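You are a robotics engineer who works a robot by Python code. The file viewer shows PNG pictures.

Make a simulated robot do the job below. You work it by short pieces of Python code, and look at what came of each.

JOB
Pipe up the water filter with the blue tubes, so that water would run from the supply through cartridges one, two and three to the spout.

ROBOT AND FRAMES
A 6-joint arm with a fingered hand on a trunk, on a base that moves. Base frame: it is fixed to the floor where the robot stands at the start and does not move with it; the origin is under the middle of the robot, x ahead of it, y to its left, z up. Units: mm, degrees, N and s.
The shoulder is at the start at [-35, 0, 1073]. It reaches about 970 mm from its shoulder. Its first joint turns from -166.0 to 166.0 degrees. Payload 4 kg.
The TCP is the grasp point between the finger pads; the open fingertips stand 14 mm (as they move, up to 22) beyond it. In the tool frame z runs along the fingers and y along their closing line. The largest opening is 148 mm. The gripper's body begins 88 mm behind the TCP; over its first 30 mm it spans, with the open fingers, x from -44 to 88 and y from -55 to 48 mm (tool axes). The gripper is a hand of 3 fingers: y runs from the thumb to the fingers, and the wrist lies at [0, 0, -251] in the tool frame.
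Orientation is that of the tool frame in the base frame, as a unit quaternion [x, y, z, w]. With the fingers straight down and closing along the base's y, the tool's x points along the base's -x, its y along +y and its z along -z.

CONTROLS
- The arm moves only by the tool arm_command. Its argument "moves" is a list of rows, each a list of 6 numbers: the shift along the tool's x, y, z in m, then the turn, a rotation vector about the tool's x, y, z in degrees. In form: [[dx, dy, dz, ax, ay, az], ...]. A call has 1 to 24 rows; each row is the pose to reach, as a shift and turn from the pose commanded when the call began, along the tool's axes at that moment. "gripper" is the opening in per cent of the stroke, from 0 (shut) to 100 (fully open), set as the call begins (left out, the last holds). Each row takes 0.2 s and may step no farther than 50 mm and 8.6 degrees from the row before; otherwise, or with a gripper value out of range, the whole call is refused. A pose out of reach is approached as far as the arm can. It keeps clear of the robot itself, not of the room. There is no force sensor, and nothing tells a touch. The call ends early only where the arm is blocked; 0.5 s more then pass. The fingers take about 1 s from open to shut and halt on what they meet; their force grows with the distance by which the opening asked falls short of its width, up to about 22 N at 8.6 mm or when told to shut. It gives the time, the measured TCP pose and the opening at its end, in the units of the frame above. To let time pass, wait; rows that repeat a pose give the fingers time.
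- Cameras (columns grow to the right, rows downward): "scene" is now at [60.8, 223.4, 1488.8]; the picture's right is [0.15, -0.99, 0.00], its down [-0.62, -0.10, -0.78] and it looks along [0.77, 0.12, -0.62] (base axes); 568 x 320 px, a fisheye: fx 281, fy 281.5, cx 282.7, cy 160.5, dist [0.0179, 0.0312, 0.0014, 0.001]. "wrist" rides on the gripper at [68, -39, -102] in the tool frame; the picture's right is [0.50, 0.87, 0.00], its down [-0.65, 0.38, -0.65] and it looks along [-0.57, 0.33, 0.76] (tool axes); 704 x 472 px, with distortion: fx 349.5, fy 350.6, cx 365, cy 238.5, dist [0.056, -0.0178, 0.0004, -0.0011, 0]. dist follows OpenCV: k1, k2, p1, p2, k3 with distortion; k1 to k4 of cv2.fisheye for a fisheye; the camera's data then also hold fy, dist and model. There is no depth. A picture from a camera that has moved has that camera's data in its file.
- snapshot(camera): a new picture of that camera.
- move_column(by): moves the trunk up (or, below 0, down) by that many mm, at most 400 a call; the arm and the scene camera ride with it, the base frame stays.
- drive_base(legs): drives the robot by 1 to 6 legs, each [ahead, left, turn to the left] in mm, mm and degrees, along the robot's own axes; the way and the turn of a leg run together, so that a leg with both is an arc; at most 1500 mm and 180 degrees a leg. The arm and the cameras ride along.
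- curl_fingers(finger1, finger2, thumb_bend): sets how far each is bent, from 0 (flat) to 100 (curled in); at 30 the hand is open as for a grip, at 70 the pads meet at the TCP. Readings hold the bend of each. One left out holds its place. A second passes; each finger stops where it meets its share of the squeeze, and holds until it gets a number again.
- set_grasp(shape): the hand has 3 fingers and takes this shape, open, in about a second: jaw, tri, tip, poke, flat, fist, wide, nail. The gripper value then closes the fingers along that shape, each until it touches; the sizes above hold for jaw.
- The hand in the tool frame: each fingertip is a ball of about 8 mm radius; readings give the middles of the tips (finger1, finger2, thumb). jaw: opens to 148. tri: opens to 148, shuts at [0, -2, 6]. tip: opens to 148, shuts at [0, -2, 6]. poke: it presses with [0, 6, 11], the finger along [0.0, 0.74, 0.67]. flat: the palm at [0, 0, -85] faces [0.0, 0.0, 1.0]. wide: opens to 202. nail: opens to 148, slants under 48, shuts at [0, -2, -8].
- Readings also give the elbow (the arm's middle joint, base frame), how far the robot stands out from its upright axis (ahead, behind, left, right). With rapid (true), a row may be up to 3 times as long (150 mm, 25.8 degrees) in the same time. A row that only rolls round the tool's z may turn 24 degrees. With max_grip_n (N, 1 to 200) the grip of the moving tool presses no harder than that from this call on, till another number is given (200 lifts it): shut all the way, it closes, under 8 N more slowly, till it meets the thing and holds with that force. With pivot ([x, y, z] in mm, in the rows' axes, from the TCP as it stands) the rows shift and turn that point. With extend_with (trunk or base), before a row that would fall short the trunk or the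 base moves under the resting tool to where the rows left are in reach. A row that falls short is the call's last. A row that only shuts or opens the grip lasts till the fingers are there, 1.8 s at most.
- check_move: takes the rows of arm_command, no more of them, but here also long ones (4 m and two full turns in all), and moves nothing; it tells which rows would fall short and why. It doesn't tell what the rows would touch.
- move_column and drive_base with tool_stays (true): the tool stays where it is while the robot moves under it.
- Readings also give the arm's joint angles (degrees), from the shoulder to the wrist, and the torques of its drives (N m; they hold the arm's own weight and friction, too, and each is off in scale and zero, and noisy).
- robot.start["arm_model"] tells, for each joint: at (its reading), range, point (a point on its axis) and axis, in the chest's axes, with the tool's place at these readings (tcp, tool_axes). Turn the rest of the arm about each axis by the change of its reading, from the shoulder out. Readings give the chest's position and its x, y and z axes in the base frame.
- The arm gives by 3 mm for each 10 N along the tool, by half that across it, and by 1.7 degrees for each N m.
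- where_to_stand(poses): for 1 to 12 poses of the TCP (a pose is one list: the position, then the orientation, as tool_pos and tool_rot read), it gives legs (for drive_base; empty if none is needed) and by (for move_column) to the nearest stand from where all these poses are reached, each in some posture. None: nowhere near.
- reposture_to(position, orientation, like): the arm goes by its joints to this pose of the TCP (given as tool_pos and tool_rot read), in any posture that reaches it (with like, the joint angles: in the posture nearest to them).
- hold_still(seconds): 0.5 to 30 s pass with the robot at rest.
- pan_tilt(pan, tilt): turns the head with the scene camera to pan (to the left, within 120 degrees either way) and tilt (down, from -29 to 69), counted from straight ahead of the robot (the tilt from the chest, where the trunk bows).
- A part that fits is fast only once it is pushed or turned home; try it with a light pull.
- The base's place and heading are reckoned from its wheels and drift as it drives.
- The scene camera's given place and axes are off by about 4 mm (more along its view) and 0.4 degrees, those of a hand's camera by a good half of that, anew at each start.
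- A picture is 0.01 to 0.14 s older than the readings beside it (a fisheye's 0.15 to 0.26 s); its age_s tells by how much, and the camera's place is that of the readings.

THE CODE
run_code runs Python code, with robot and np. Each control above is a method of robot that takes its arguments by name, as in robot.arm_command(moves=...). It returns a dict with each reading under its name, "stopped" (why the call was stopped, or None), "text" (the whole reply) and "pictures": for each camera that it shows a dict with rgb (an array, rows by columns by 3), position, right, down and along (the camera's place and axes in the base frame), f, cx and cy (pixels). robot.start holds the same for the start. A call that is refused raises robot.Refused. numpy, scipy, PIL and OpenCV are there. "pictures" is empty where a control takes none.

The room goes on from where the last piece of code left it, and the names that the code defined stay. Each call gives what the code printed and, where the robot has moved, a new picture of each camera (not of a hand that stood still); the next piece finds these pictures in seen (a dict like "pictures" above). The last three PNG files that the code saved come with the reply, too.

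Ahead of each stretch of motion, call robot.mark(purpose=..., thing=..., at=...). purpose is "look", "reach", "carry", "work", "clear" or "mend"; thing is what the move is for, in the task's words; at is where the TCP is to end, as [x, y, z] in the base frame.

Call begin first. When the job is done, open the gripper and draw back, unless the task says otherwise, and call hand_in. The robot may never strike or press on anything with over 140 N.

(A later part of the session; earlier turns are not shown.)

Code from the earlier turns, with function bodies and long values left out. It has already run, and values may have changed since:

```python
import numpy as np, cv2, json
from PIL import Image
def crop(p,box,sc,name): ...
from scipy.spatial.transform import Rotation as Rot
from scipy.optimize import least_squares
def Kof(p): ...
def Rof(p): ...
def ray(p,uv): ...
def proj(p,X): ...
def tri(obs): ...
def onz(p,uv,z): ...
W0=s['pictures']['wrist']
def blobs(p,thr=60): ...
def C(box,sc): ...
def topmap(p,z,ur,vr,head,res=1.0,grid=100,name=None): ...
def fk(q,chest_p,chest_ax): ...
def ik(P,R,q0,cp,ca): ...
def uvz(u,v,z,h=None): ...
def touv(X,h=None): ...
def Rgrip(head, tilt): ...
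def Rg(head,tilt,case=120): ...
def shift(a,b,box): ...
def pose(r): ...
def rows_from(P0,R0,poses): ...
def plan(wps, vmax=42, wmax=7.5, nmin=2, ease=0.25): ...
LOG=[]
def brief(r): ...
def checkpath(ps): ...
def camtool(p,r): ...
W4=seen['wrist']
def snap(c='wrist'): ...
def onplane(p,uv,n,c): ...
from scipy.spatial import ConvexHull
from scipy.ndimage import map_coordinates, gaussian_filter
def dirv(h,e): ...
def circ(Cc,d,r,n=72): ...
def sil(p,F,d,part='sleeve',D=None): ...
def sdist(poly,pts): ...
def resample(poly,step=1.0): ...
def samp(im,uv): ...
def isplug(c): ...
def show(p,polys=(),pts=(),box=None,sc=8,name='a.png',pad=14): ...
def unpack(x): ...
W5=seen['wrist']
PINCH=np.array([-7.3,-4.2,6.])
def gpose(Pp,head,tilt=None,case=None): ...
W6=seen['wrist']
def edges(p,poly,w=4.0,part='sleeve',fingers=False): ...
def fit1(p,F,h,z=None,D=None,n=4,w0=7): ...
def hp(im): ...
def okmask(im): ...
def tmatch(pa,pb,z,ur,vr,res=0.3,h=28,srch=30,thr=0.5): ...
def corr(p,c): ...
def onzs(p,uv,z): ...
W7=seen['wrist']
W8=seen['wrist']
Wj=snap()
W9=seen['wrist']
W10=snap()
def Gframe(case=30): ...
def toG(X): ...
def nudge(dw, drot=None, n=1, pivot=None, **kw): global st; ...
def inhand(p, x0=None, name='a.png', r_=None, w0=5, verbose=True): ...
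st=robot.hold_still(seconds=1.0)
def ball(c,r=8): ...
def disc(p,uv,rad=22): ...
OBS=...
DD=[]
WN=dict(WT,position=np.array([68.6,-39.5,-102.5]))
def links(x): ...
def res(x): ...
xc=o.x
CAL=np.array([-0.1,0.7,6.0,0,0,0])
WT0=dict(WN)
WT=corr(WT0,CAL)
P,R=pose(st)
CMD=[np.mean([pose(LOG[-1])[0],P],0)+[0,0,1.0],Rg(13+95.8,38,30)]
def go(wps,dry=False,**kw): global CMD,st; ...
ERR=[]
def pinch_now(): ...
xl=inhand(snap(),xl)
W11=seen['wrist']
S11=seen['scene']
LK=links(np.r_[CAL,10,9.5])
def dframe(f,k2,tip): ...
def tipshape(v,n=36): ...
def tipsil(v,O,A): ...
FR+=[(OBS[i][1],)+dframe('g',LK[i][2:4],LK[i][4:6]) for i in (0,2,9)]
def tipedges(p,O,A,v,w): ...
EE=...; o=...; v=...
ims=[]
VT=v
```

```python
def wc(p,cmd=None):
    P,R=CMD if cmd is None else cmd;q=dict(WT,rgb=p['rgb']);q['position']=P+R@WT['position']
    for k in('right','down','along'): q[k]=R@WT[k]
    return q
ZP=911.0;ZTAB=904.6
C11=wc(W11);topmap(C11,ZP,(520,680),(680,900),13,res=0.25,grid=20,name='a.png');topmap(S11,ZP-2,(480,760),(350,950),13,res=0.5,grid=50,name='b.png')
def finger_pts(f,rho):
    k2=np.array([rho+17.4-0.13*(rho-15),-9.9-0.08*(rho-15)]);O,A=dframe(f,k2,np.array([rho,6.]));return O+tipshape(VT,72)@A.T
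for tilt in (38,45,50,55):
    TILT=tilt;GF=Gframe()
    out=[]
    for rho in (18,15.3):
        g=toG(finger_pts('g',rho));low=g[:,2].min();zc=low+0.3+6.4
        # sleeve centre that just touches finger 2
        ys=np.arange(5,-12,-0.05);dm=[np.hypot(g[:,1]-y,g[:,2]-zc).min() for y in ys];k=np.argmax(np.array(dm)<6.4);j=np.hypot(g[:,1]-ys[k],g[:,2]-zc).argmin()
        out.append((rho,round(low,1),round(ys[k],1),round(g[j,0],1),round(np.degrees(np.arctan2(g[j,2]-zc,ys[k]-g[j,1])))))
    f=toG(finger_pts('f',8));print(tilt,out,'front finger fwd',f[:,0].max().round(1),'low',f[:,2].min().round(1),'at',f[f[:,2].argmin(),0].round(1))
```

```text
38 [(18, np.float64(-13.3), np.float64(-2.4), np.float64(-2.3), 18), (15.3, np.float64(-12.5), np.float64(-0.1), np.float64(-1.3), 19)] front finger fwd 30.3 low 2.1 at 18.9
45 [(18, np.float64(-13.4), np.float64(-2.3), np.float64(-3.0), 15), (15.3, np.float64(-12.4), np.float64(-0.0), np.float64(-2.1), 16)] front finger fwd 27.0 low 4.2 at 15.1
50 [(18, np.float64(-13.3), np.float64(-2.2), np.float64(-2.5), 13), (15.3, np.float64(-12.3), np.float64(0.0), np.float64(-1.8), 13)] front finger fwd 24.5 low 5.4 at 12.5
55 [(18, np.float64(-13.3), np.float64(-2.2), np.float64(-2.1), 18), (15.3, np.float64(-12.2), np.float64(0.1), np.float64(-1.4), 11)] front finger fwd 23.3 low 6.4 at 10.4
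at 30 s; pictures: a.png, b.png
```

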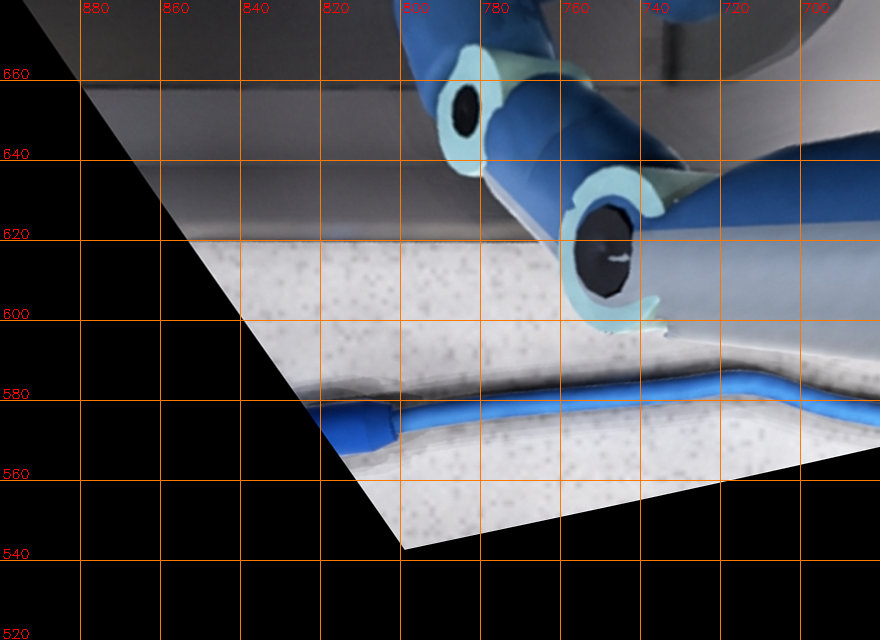

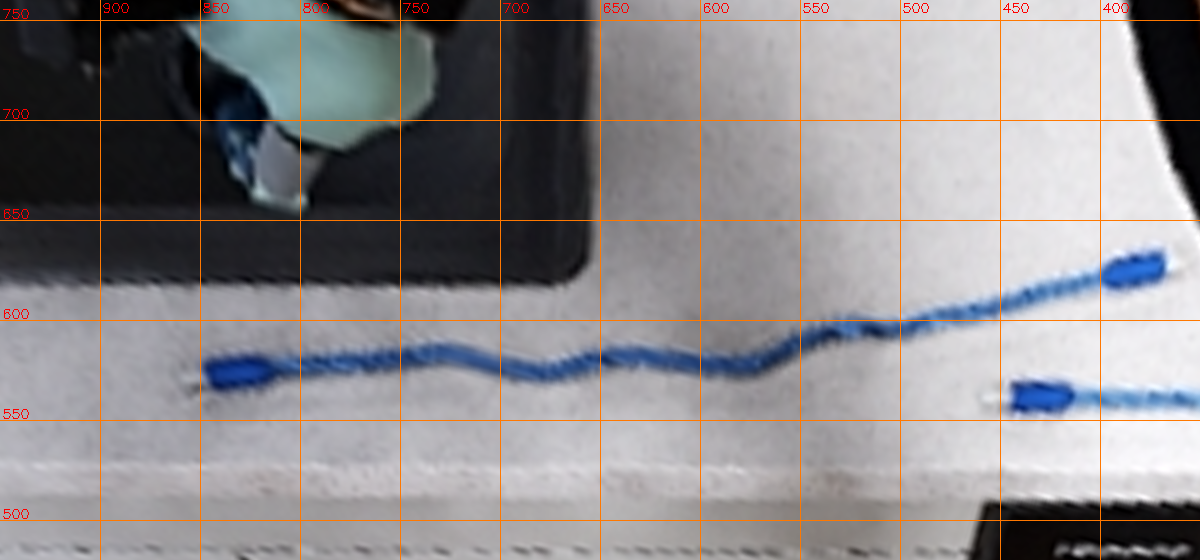

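```python
TILT=50;GF=Gframe()
Fe=uvz(571.5,833,ZP);he=13+95.5;de=dirv(he,0)
robot.mark(purpose="mend",thing="far end of the first blue tube, which slipped out",at=list(gpose(Fe-19*de+[0,0,6],he)[0]))
go([gpose(Fe-24*de+[0,0,32],he)],gripper=13.5,max_grip_n=5,vmax=30,wmax=6)
C12=wc(snap());x1,e_,sd=fit1(C12,Fe,he,z=ZP);print(touv(x1[:3]),x1[3],len(e_),sd)
_=show(C12,[sil(C12,x1[:3],dirv(x1[3],0)),sil(C12,x1[:3],dirv(x1[3],0),'tip')],[e_],pad=30,sc=6)
```

```text
n 8 qmin [-35.3  22.3   0.   99.5  53.2  18.9 -59.8   0. ] qmax [-33.1  29.8   0.  101.7  70.8  41.4 -17.9   0. ] end [-33.1  29.8   0.   99.5  70.4  41.4 -59.8   0. ]
t 32.4 stopped None uvz [573.3 808.9 953.9] q [-33.1, 29.5, 0.0, 100.5, 71.7, 40.8, -61.0] 
  bend [66.0, 66.0, 62.0] tips [[13.3, 7.4, 4.9], [-13.1, 8.0, 5.0], [0.4, -22.5, 5.4]] tq [-1.74, -18.74, -0.11, -6.23, 0.41, 0.52, -0.03]
  err [-0.4 -1.1  0.6] [0.27, -0.25, -0.44] G tips [[14.4, 0.3, 18.8], [-0.1, -13.5, 1.5], [-2.1, 19.7, -1.5]]
[571.9 832.7 911. ] 110.71280644827092 96 0.21093488302362118
at 32 s; pictures: scene, wrist, a.png
```

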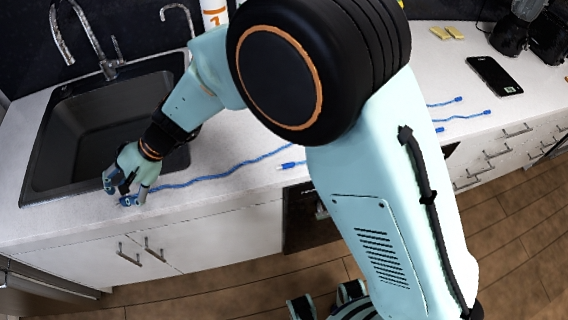

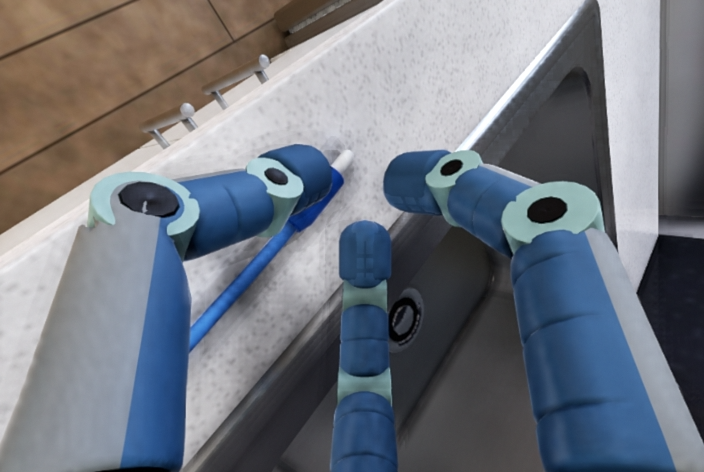

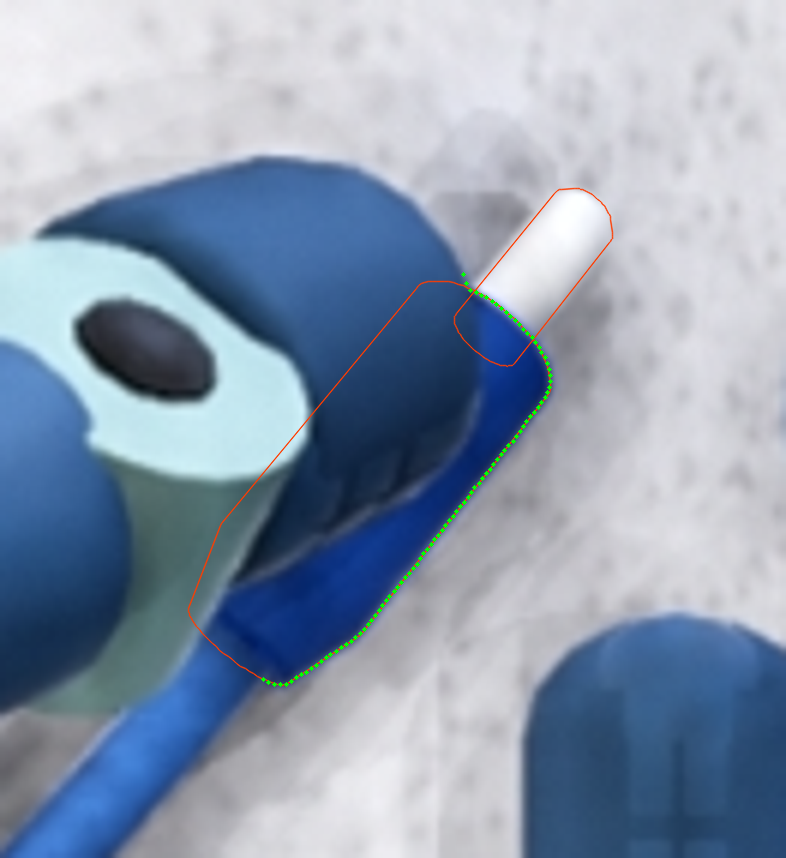

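```python
Fe=x1[:3].copy();he=x1[3];de=dirv(he,0);le=np.array([-de[1],de[0],0])
go([gpose(Fe-19*de-2.5*le+[0,0,11.5],he)],vmax=8)
W13=snap()
def thumb_pts(p,tip,uv):
    k2=onplane(WT,disc(p,uv)[0],np.array([1.,0,0]),9.5);O,A=dframe('t',np.array([-k2[1],k2[2]]),np.array([-tip[1],tip[2]]));return O+tipshape(VT,72)@A.T
g=toG(thumb_pts(W13,st['fingertips'][2],(278,177)));print('thumb low',g[:,2].min(),'inner',g[g[:,1].argmin()])
C13=wc(W13);x1,e_,sd=fit1(C13,Fe,he,z=ZP,w0=4);print(touv(x1[:3]),x1[3],len(e_),sd,toG(CMD[1].T@(x1[:3]-CMD[0])))
crop(W13,(250,100,450,290),6,'a.png')
```

```text
n 5 qmin [-33.   30.2   0.   97.   70.   41.5 -61.6   0. ] qmax [-32.8  33.2   0.   99.3  70.4  42.7 -60.    0. ] end [-32.8  33.2   0.   97.   70.   42.7 -61.6   0. ]
t 33.7 stopped None uvz [576.3 813.1 933. ] q [-32.8, 32.9, 0.0, 98.2, 71.5, 42.0, -63.0] 
  bend [65.0, 65.0, 64.0] tips [[16.4, 8.8, 6.1], [-15.2, 8.8, 6.2], [0.5, -18.0, 5.4]] tq [-1.97, -19.9, -0.14, -5.9, 0.49, 0.35, -0.11]
  err [-0.5 -1.9  0.2] [0.28, -0.2, -0.64] G tips [[17.4, 0.6, 20.6], [-0.1, -15.2, -0.4], [-0.6, 15.9, 0.3]]
thumb low -12.576371198087703 inner [-1.3  7.9 -1.8]
[574.5 834.2 911. ] 109.88752041175238 132 0.5596975556231202 [ 20.1  -0.3 -11.5]
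at 34 s; pictures: scene, wrist, a.png
```

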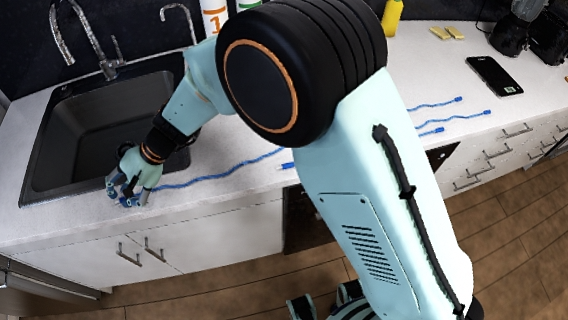

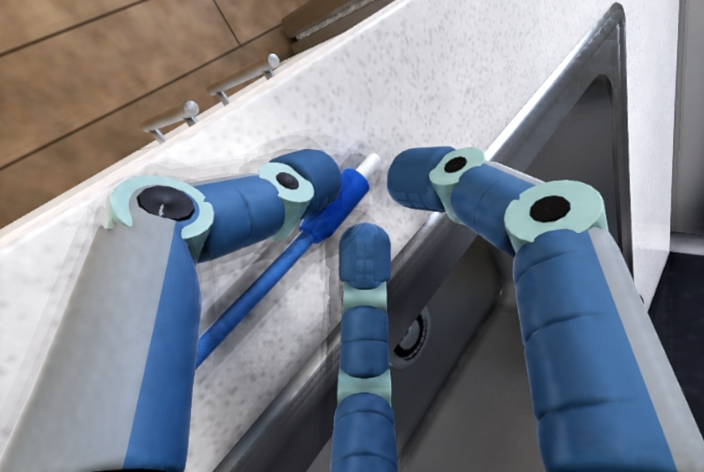

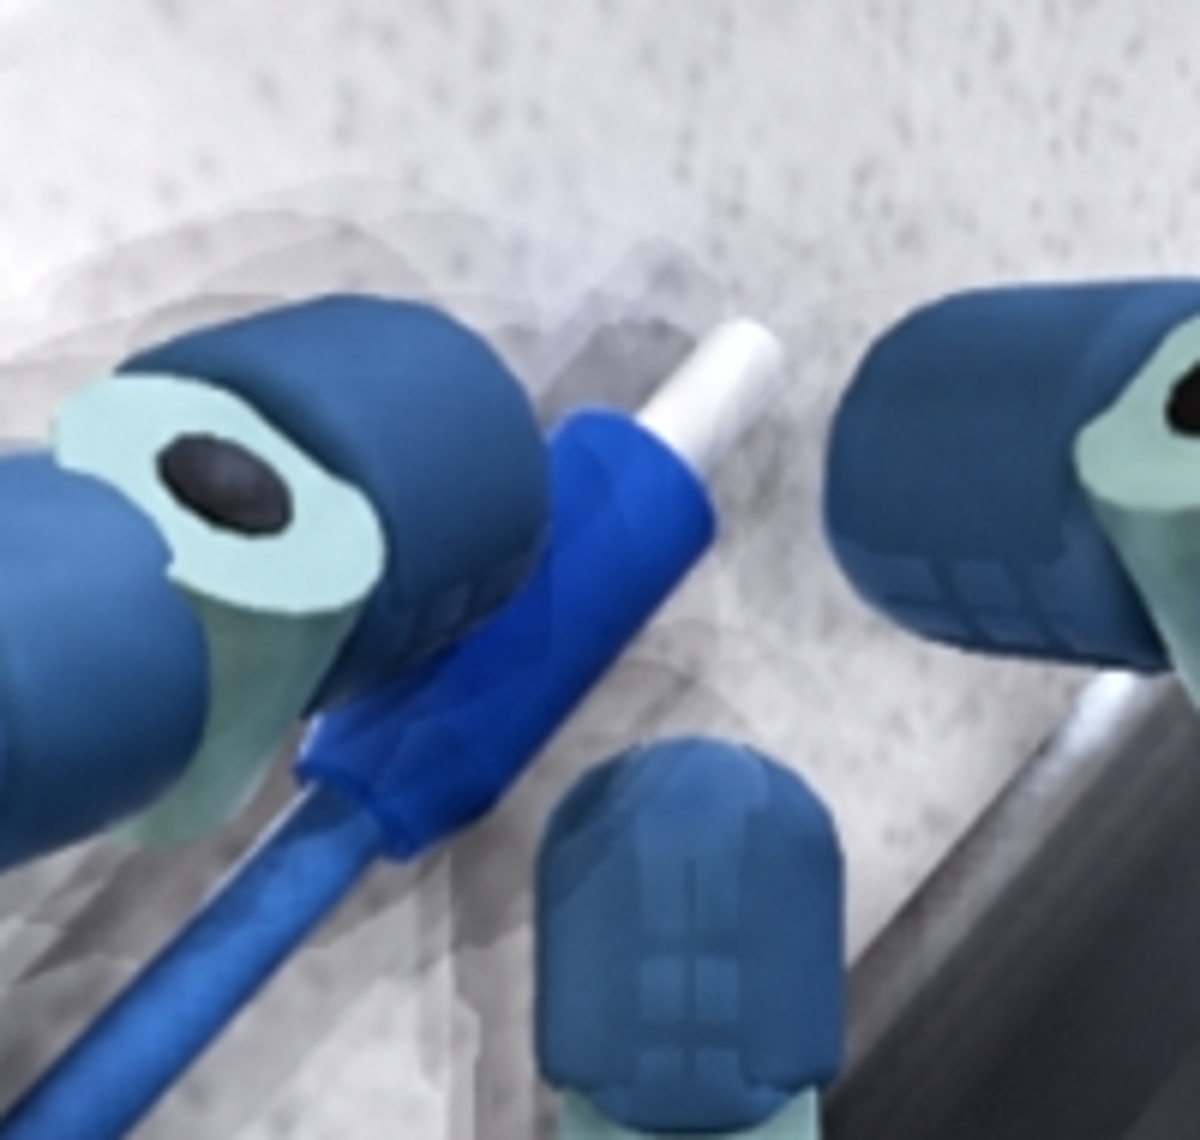

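```python
x13=inhand(W13,[19,2.5,-12,0,0],w0=7,name='b.png')
for zz in (ZP,None):
    x1,e_,sd=fit1(C13,CMD[0]+CMD[1]@(PINCH+GF@x13[:3]),he,z=zz,w0=4);print(touv(x1[:3]),x1[3],len(e_),sd,toG(CMD[1].T@(x1[:3]-CMD[0])))
```

```text
inhand [18.22, 1.49, -8.57, -1.68, -0.95] sd [0.16, 0.13, 0.21, 0.4, 0.7] n 138 22 rms 0.2 tip [32.8  1.1 -8.8]
[574.5 834.2 911. ] 109.8921293897591 132 0.5610257710110337 [ 20.1  -0.3 -11.5]
[573.  832.2 913.9] 109.57154379094399 137 0.1709640439464258 [18.3  1.5 -8.6]
at 34 s; pictures: b.png
```

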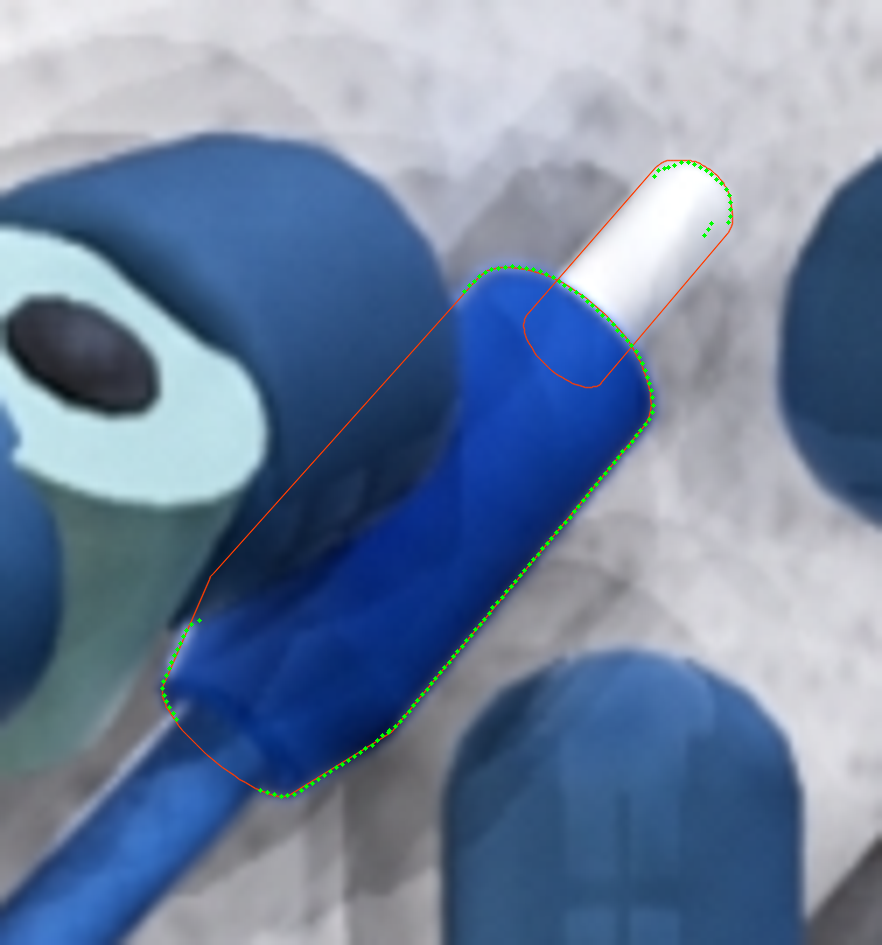

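```python
def shiftG(f=0,l=0,u=0,yaw=0,pitch=0,about=None,cmd=None):
    P,R=CMD if cmd is None else cmd;A=R@GF;piv=P+R@(PINCH if about is None else about)
    Q=Rot.from_rotvec(np.radians(yaw)*A[:,2]-np.radians(pitch)*A[:,1]).as_matrix()
    return piv+A@np.array([f,l,u])+Q@(P-piv),Q@R
go([shiftG(-0.8,1.8,-2.0,yaw=-1.2)]);xa=inhand(snap(),[19,0,-6.6,0,0],name=None)
P1=shiftG(0,0,-0.9)
st=robot.arm_command(moves=rows_from(*CMD,[CMD,shiftG(0,0,-0.4),P1,P1,P1,P1,P1,P1]),gripper=0,max_grip_n=5);CMD=list(P1);brief(st);print(toG(st['fingertips']),st['opening'])
Wg2=snap();xg=inhand(Wg2,[19,0,-5.7,0,0])
```

```text
n 2 qmin [-33.   32.8   0.   97.7  70.9  41.5 -62.7   0. ] qmax [-32.9  33.    0.   98.3  71.7  42.1 -62.1   0. ] end [-33.   32.8   0.   98.3  71.7  41.5 -62.7   0. ]
t 34.4 stopped None uvz [574.3 812.4 930.3] q [-33.1, 32.5, 0.0, 99.4, 73.2, 40.9, -64.1] 
  bend [65.0, 65.0, 64.0] tips [[16.4, 8.8, 6.1], [-15.2, 8.8, 6.2], [0.5, -18.0, 5.4]] tq [-2.32, -20.12, -0.12, -5.67, 0.45, 0.42, -0.09]
  err [-0.9 -1.6 -0.5] [0.23, -0.11, -0.43] G tips [[17.4, 0.6, 20.6], [-0.1, -15.2, -0.4], [-0.6, 15.9, 0.3]]
inhand [18.21, -0.01, -6.08, -1.01, -1.06] sd [0.15, 0.12, 0.19, 0.41, 0.72] n 135 18 rms 0.25 tip [32.8 -0.3 -6.3]
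t 36.6 stopped None uvz [573.2 813.9 929.4] q [-33.1, 32.6, 0.0, 99.5, 73.4, 40.8, -64.3] 
  bend [72.0, 68.0, 67.0] tips [[3.7, 3.1, 4.3], [-9.3, 7.0, 6.5], [-0.6, -14.6, 5.5]] tq [-2.24, -19.61, -0.14, -6.02, 0.41, 0.47, -0.08]
[[  7.2  -0.8  11.2]
 [  2.9 -10.7   2.6]
 [  0.   12.4   0.8]] 9.3
inhand [18.99, -0.53, -5.3, -0.28, -2.06] sd [0.21, 0.16, 0.31, 0.53, 0.81] n 56 18 rms 0.33 tip [33.6 -0.6 -5.8]
at 37 s; pictures: scene, wrist, a.png
```

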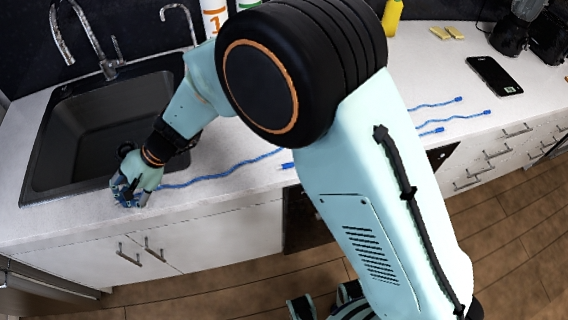

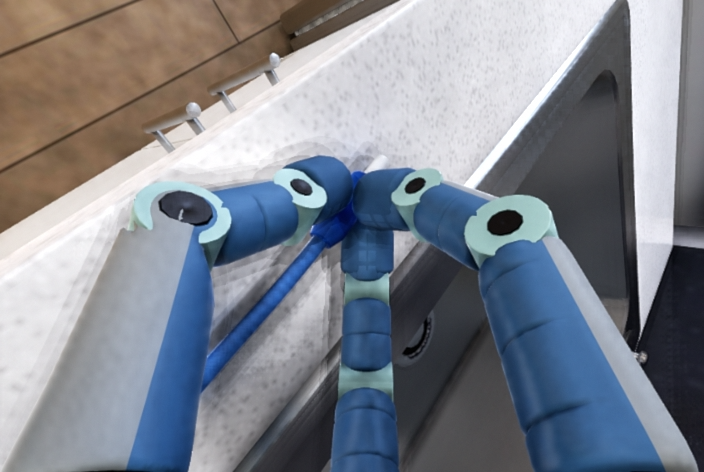

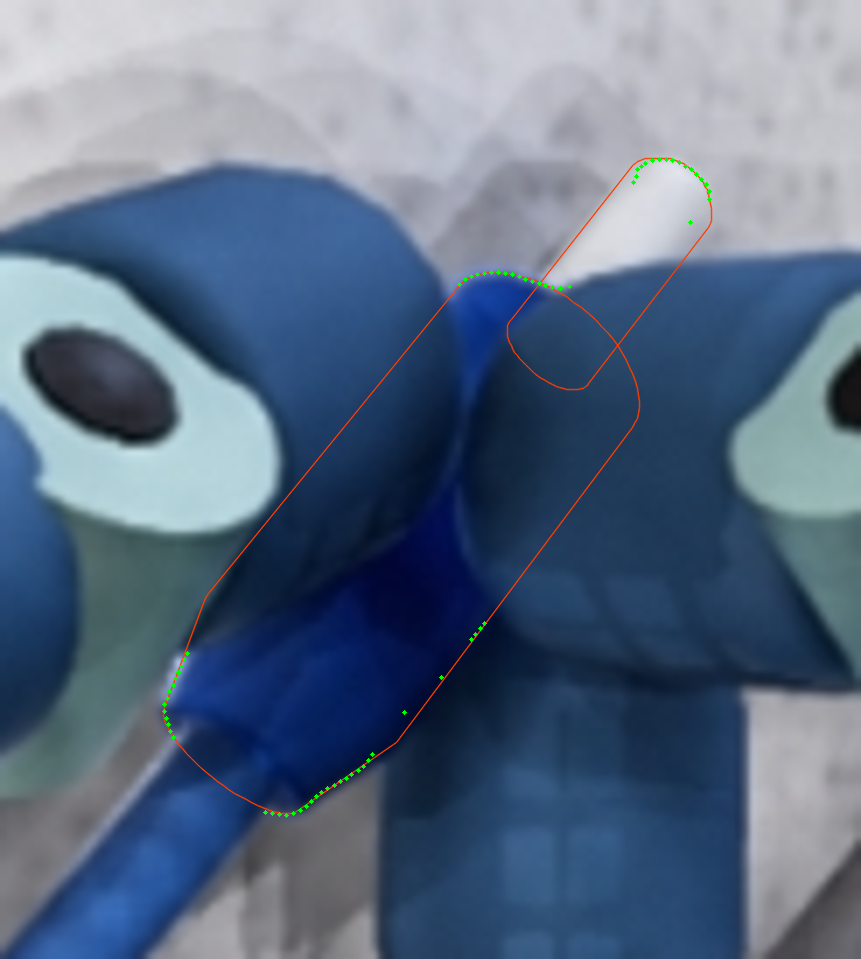

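```python
go([shiftG(0,0,-2.5)],nmin=3);print(st['opening'])
Wg3=snap();xg=inhand(Wg3,xg)
```

```text
n 3 qmin [-33.   33.    0.   98.4  71.9  41.4 -63.2   0. ] qmax [-32.9  33.2   0.   98.4  72.1  41.4 -62.9   0. ] end [-32.9  33.2   0.   98.4  72.1  41.4 -63.2   0. ]
t 37.7 stopped None uvz [573.6 813.6 929. ] q [-33.0, 32.7, 0.0, 99.4, 73.6, 40.9, -64.6] 
  bend [72.0, 68.0, 67.0] tips [[3.7, 3.1, 4.3], [-9.3, 7.0, 6.5], [0.5, -12.8, 5.0]] tq [-1.02, -17.24, -0.13, -4.52, 0.04, -0.21, -0.13]
  err [-1.5 -0.4  1.6] [0.37, -0.11, -0.49] G tips [[7.2, -0.8, 11.2], [2.9, -10.7, 2.6], [0.8, 11.3, 2.5]]
8.2
inhand [19.21, -0.44, -4.79, -0.3, -2.08] sd [0.22, 0.17, 0.33, 0.54, 0.79] n 51 20 rms 0.31 tip [33.8 -0.5 -5.3]
at 38 s; pictures: scene, wrist, a.png
```

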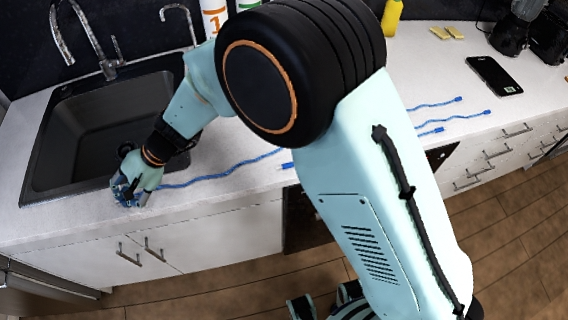

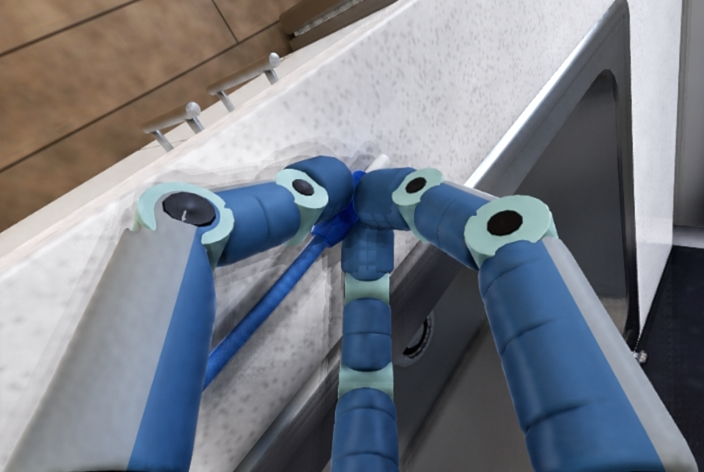

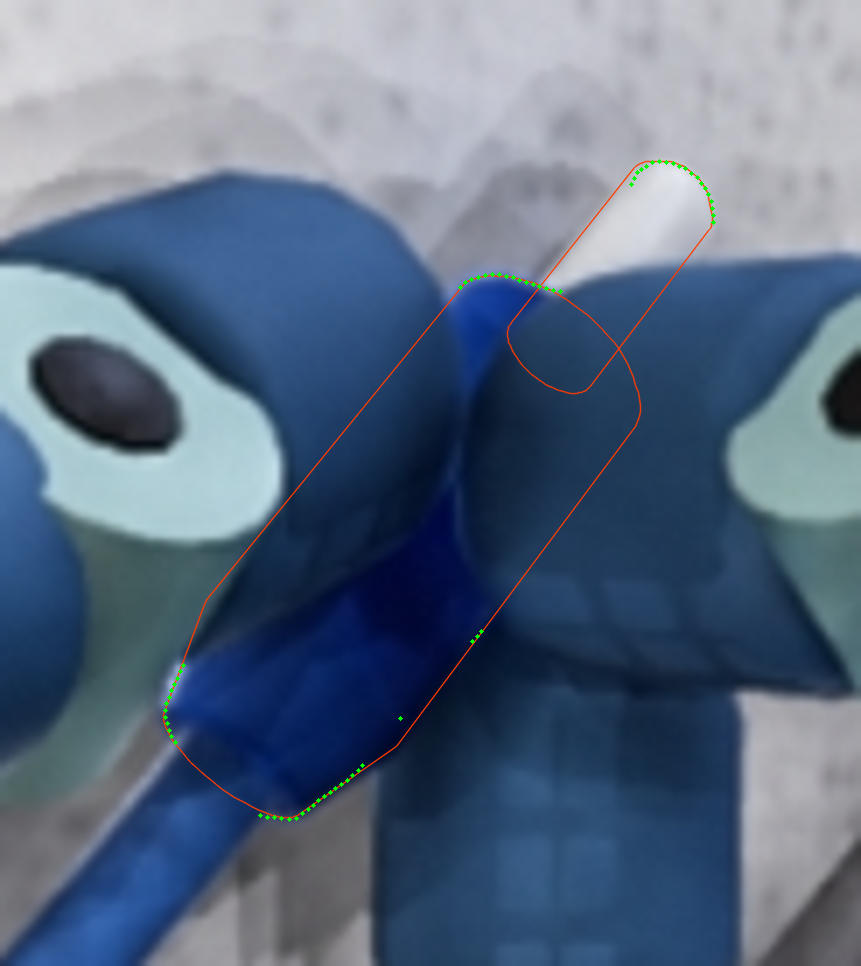

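```python
robot.mark(purpose="carry",thing="first blue tube's end, to the spout's IN",at=list(uvz(885,591,975)))
go([shiftG(0,0,27)],vmax=10);print(st['opening'])
Wa=snap();xa=inhand(Wa,xg,name='b.png')
st=robot.hold_still(seconds=1.0);brief(st);print(toG(st['fingertips']),st['opening'])
Wb=snap();xb=inhand(Wb,xa)
```

```text
n 5 qmin [-33.2  30.5   0.   97.9  68.9  41.5 -62.7   0. ] qmax [-33.   32.9   0.   98.3  71.8  42.2 -58.7   0. ] end [-33.2  30.5   0.   97.9  68.9  42.2 -58.7   0. ]
t 39.2 stopped None uvz [573.3 813.5 953.3] q [-33.3, 30.2, 0.0, 99.0, 70.3, 41.5, -60.0] 
  bend [71.0, 70.0, 70.0] tips [[5.3, 3.1, 5.6], [-7.6, 3.9, 6.4], [0.1, -8.5, 6.3]] tq [-2.04, -18.83, -0.11, -6.28, 0.5, 0.45, -0.11]
  err [-1.9 -0.5 -1.1] [0.23, -0.24, -0.37] G tips [[9.1, -0.0, 11.4], [2.7, -7.2, 2.6], [3.0, 7.4, 3.1]]
0.1
inhand [-0.41, 18.06, 19.38, -11.08, 3.12] sd [0.56, 0.42, 0.72, 0.88, 1.26] n 44 3 rms 0.19 tip [13.9 15.3 20.2]
t 40.2 stopped None uvz [573.3 813.5 953.1] q [-33.3, 30.2, 0.0, 99.0, 70.3, 41.5, -60.1] 
  bend [71.0, 70.0, 70.0] tips [[4.6, 2.5, 6.0], [-7.6, 3.9, 6.4], [0.1, -8.5, 6.3]] tq [-2.0, -19.27, -0.16, -6.12, 0.43, 0.44, -0.08]
[[ 8.8  0.1 10.5]
 [ 2.7 -7.2  2.6]
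 [ 3.   7.4  3.1]] 0.1
inhand [-16.77, 30.14, 40.32, -32.29, -22.25] sd [0.39, 0.28, 0.52, 0.72, 0.87] n 84 0 rms 0.65 tip [-5.3 22.9 34.8]
at 40 s; pictures: scene, wrist, b.png, a.png
```

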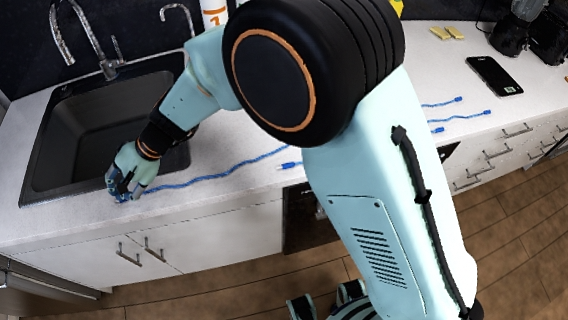

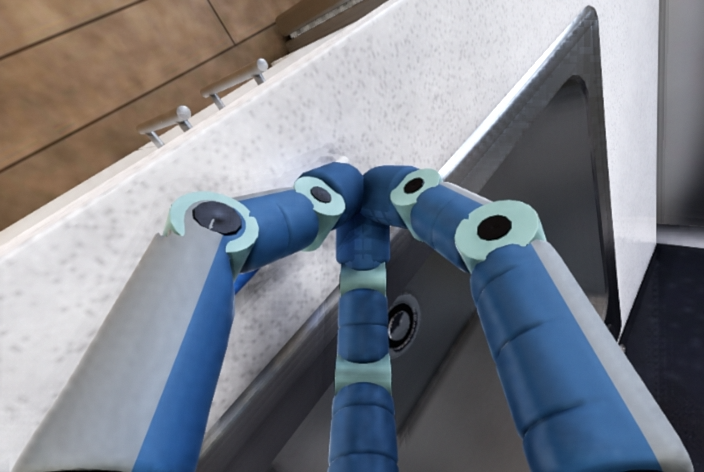

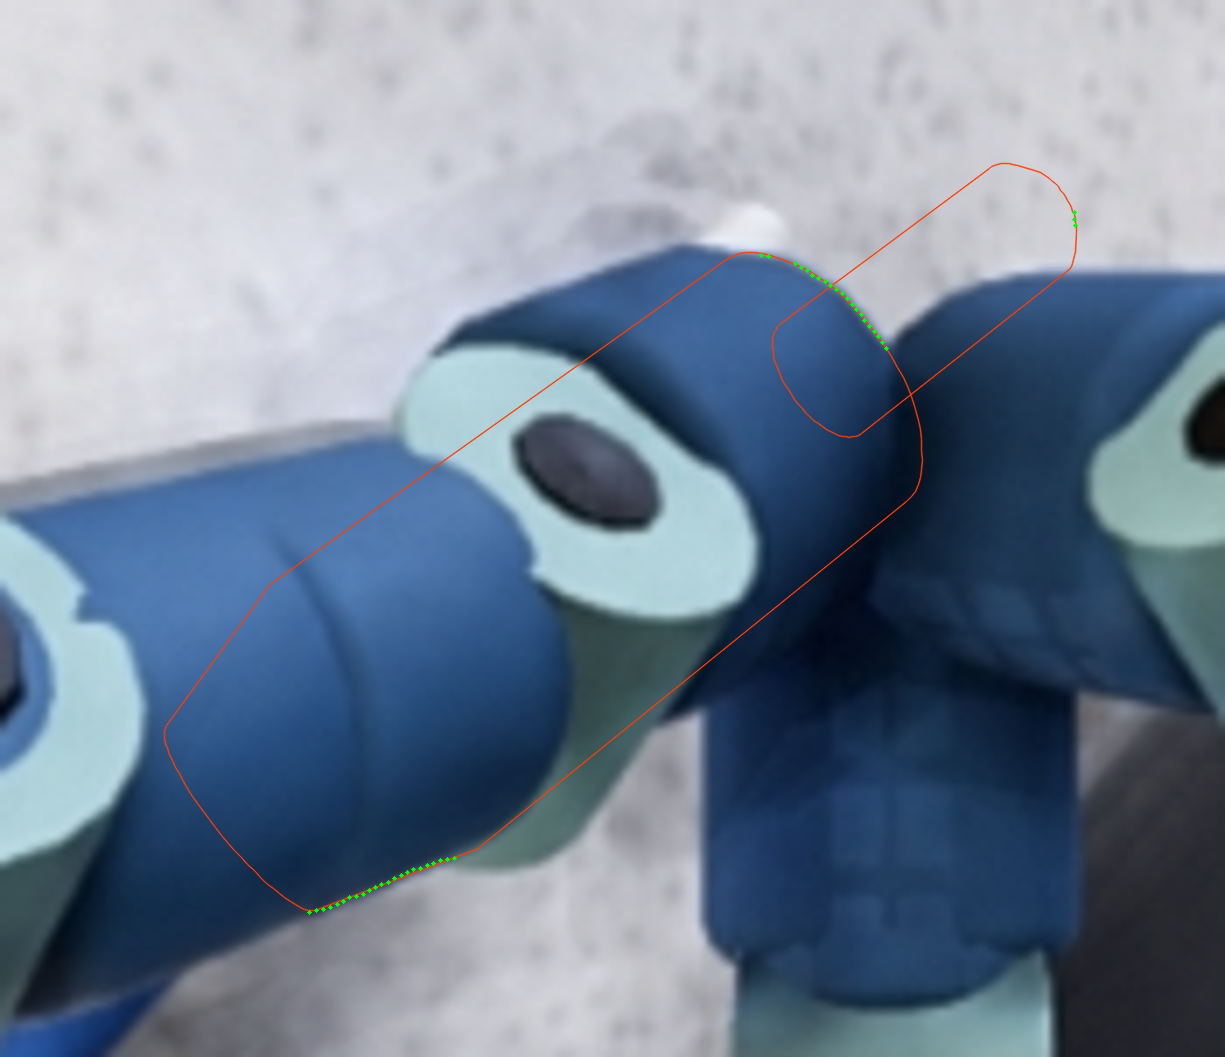

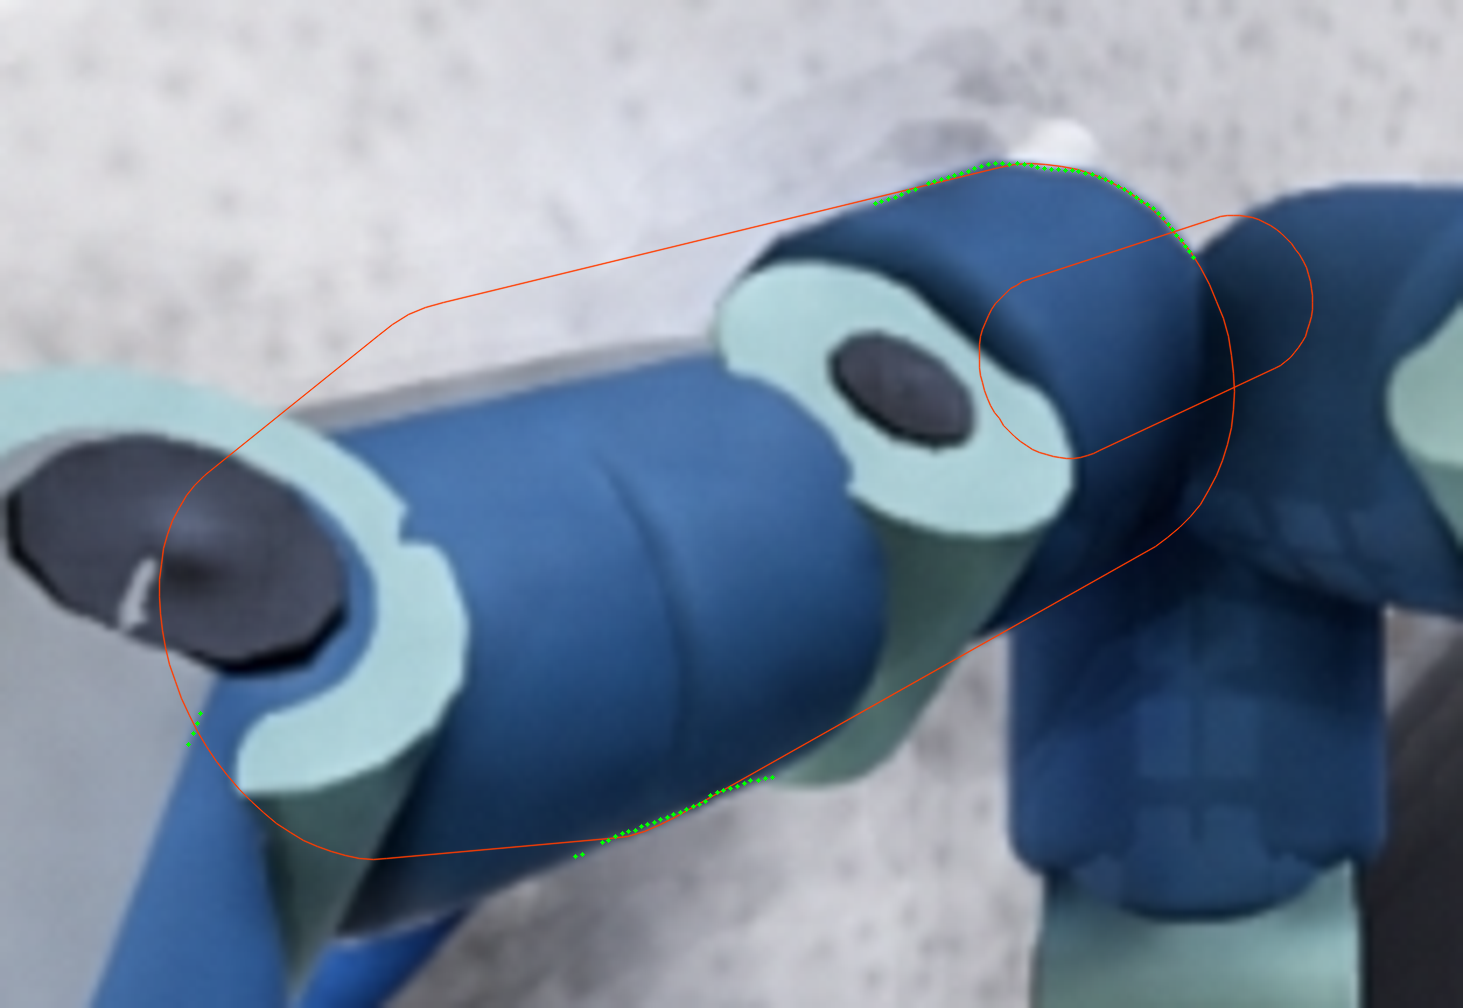

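```python
cp=np.array(st['chest position']);ca=st['chest axes']
def ikb(P,R,sign):
    best=None
    for j5 in (-120,-40,40,120):
      for j7 in (-100,100):
        q,e=ik(P,R,[-10,35,0,90,j5,50*sign,j7],cp,ca)
        if q[5]*sign>0 and (best is None or e<best[1]): best=(q,e)
        if best and best[1]<.1: return best
    return best or (np.zeros(7),999)
for k,(u,v_,z,h,t) in {'D_l':(572,815,917,96,50),'sink':(715,740,911,75,52),'A_l':(630,250,917,90,50),'B_l':(590,165,917,90,50),'C_l':(560,420,917,90,50),
  'spout70':(895,591,962,0,70),'spout80':(895,591,962,0,80),'3OUT':(895,399,962,0,75),'sup':(895,256,962,0,75),'tail150':(460,600,900,150,50),'tail180':(450,500,900,180,50),'tail-150':(460,300,900,-150,50),'tail180b':(450,300,900,180,50)}.items():
    P,R=gpose(uvz(u,v_,z),13+h,t)
    print(k,'+',*ikb(P,R,1),' -',*ikb(P,R,-1))
crop(W11,(180,0,420,420),3,'a.png');topmap(C11,ZTAB+2,(590,900),(560,900),13,res=0.4,grid=50,name='b.png')
```

```text
D_l + [-33.4  32.9   0.   99.1  73.1  40.6 -63.6] 2.828460960384299e-13  - [ -33.4   32.9    0.    99.2 -106.8  -40.6  116.3] 7.490683451723547e-14
sink + [-22.6  36.7   0.   92.   81.2  36.7 -61.4] 5.472737553506606e-12  - [-22.6  36.7   0.   92.1 -98.8 -36.7 118.6] 2.285189117759236e-13
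A_l + [ 30.6  36.6   0.   90.8  45.9  81.6 -85. ] 1.452117906537875e-13  - [  30.6   36.6    0.    90.8 -134.1  -81.6   95. ] 3.121787209967708e-13
B_l + [ 40.1  39.5   0.   86.6  40.7  87.8 -89.6] 8.665502073029085e-12  - [  40.1   39.5    0.    86.6 -139.3  -87.8   90.4] 4.1201197606838525e-13
C_l + [ 15.4  21.9   0.  119.8  58.1  64.4 -89.6] 4.39040491671677e-12  - [  15.5   21.8    0.   119.8 -121.9  -64.4   90.4] 2.0860012040764469e-13
spout70 + [ -26.6   40.     0.    89.5 -134.4   37.4 -154.1] 6.14721404474932e-13  - [-26.6  40.    0.   89.5  45.6 -37.4  25.8] 2.679631008230324e-13
spout80 + [ -26.9   43.5    0.    91.7 -144.9   50.6 -144. ] 3.740593959930223e-13  - [-26.9  43.5   0.   91.7  35.1 -50.6  36. ] 1.4474754720091847e-12
3OUT + [  -8.7   35.     0.   103.  -164.    43.2 -131. ] 15.484090344392616  - [ -6.8  35.1   0.  103.7   9.1 -43.8  53.9] 1.5379791880309854e-13
sup + [   9.9   35.6    0.   102.5  164.    43.7 -109.4] 3.465628449703988  - [  9.5  35.6   0.  102.7 -14.4 -43.8  69.5] 4.0588593342702686e-13
tail150 + [-19.3  31.4   0.  104.1  33.8  75.1 -91.3] 3.646159760898644e-12  - [ -19.3   31.4    0.   104.1 -146.2  -75.1   88.7] 3.389504839161153e-13
tail180 + [ -18.3   32.8    0.   101.    11.4   85.2 -107.1] 2.456309442586392e-13  - [ -17.5   32.6    0.   102.2 -164.   -84.3   71.6] 30.377995956334924
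tail-150 + [  -6.8   28.6    0.   109.1  -19.1   80.9 -131.8] 4.4898734058089065e-13  - [ -6.8  28.6   0.  109.1 160.9 -80.9  48.2] 2.7661909699999845e-13
tail180b + [   4.7   30.1    0.   106.    -3.4   84.2 -123.5] 1.9545464720844082e-13  - [  2.8  29.6   0.  108.6 164.  -81.7  59.8] 83.3502508597108
at 40 s; pictures: a.png, b.png
```

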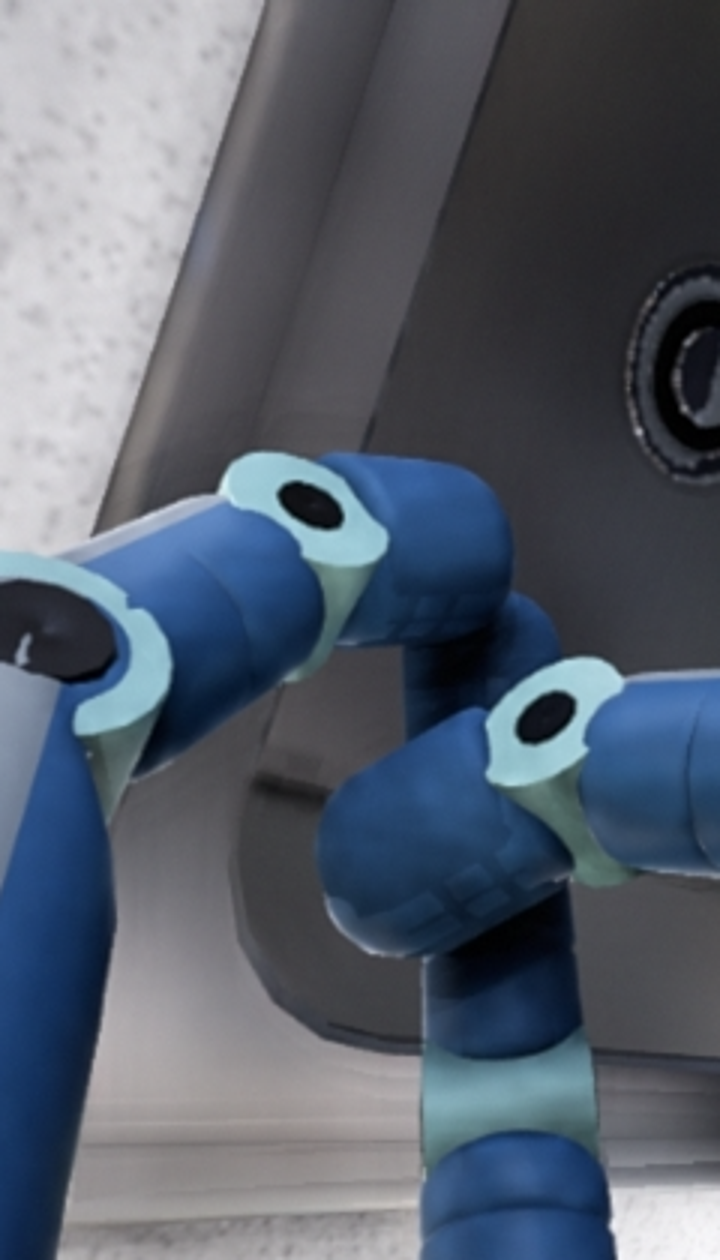

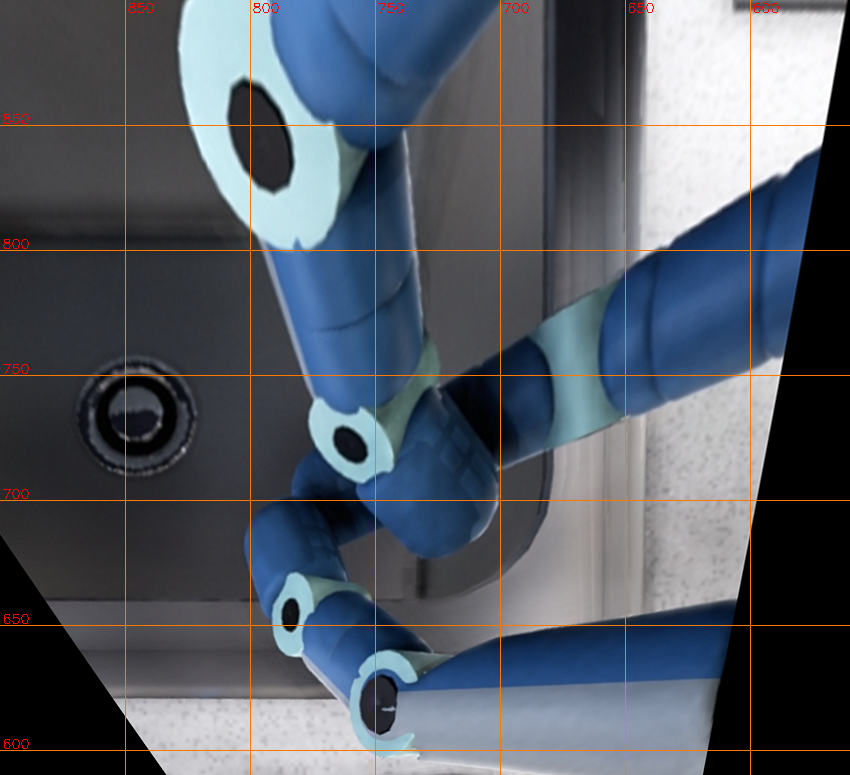

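```python
Fe=uvz(573,832.5,913.5);he=13+96.5;de=dirv(he,0)
Rn=Rg(he,0,0)
robot.mark(purpose="mend",thing="far end of the first blue tube, which stayed on the counter",at=list(Fe-13*de+[0,0,5]))
go([(Fe-13*de+[0,0,50],Rn)],gripper=25,vmax=25,wmax=7)
st=robot.set_grasp(shape='nail');brief(st)
go([(Fe-13*de+[0,0,32],Rn)],gripper=17,nmin=7);print(st['opening'])
Wn=snap();crop(Wn,(200,100,530,330),4,'a.png')
```

```text
n 11 qmin [-50.7  28.3   0.   62.9  -8.   35.8 -54.6   0. ] qmax [-33.9  41.    0.   97.8  66.2  70.1  46.1   0. ] end [-50.7  41.    0.   62.9  -8.   70.1  46.1   0. ]
t 42.7 stopped None uvz [571.8 818.2 963.7] q [-50.8, 40.2, 0.0, 64.6, -8.0, 68.7, 46.5] 
  bend [60.0, 60.0, 60.0] tips [[22.3, 13.1, 6.3], [-23.2, 13.9, 6.0], [0.7, -25.9, 6.6]] tq [-3.7, -21.77, -0.1, -7.17, 0.03, 0.09, -0.14]
  err [-2.7 -1.3  0.2] [0.44, -0.17, -0.28] G tips [[22.3, -0.2, 26.1], [-3.0, -23.6, -3.6], [-2.1, 22.8, -3.4]]
t 43.6 stopped None uvz [572.  818.6 963.5] q [-50.8, 40.2, 0.0, 64.6, -8.0, 68.7, 46.4] 
  bend [31.0, 31.0, 33.0] tips [[69.5, 40.8, 6.9], [-69.0, 40.4, 6.4], [0.4, -80.8, 6.3]] tq [-3.14, -22.27, -0.07, -7.14, 0.02, 0.01, -0.09]
n 7 qmin [-50.7  41.1   0.   62.9  -8.1  67.9  46.1   0. ] qmax [-50.5  41.9   0.   64.2  -8.   70.   46.2   0. ] end [-50.5  41.9   0.   64.2  -8.1  67.9  46.2   0. ]
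t 45.6 stopped None uvz [572.6 817.6 945.4] q [-50.6, 41.0, 0.0, 66.1, -8.1, 66.3, 46.5] 
  bend [66.0, 67.0, 47.0] tips [[20.7, 12.4, -7.9], [-20.0, 12.2, -8.2], [0.0, -30.0, -7.5]] tq [-3.15, -22.68, -0.19, -7.1, 0.03, 0.07, -0.1]
  err [-1.9 -1.9 -0.1] [0.44, -0.17, -0.22] G tips [[10.3, -0.4, 33.9], [-12.7, -20.6, 7.0], [-14.6, 26.0, 3.6]]
43.3
at 46 s; pictures: scene, wrist, a.png
```

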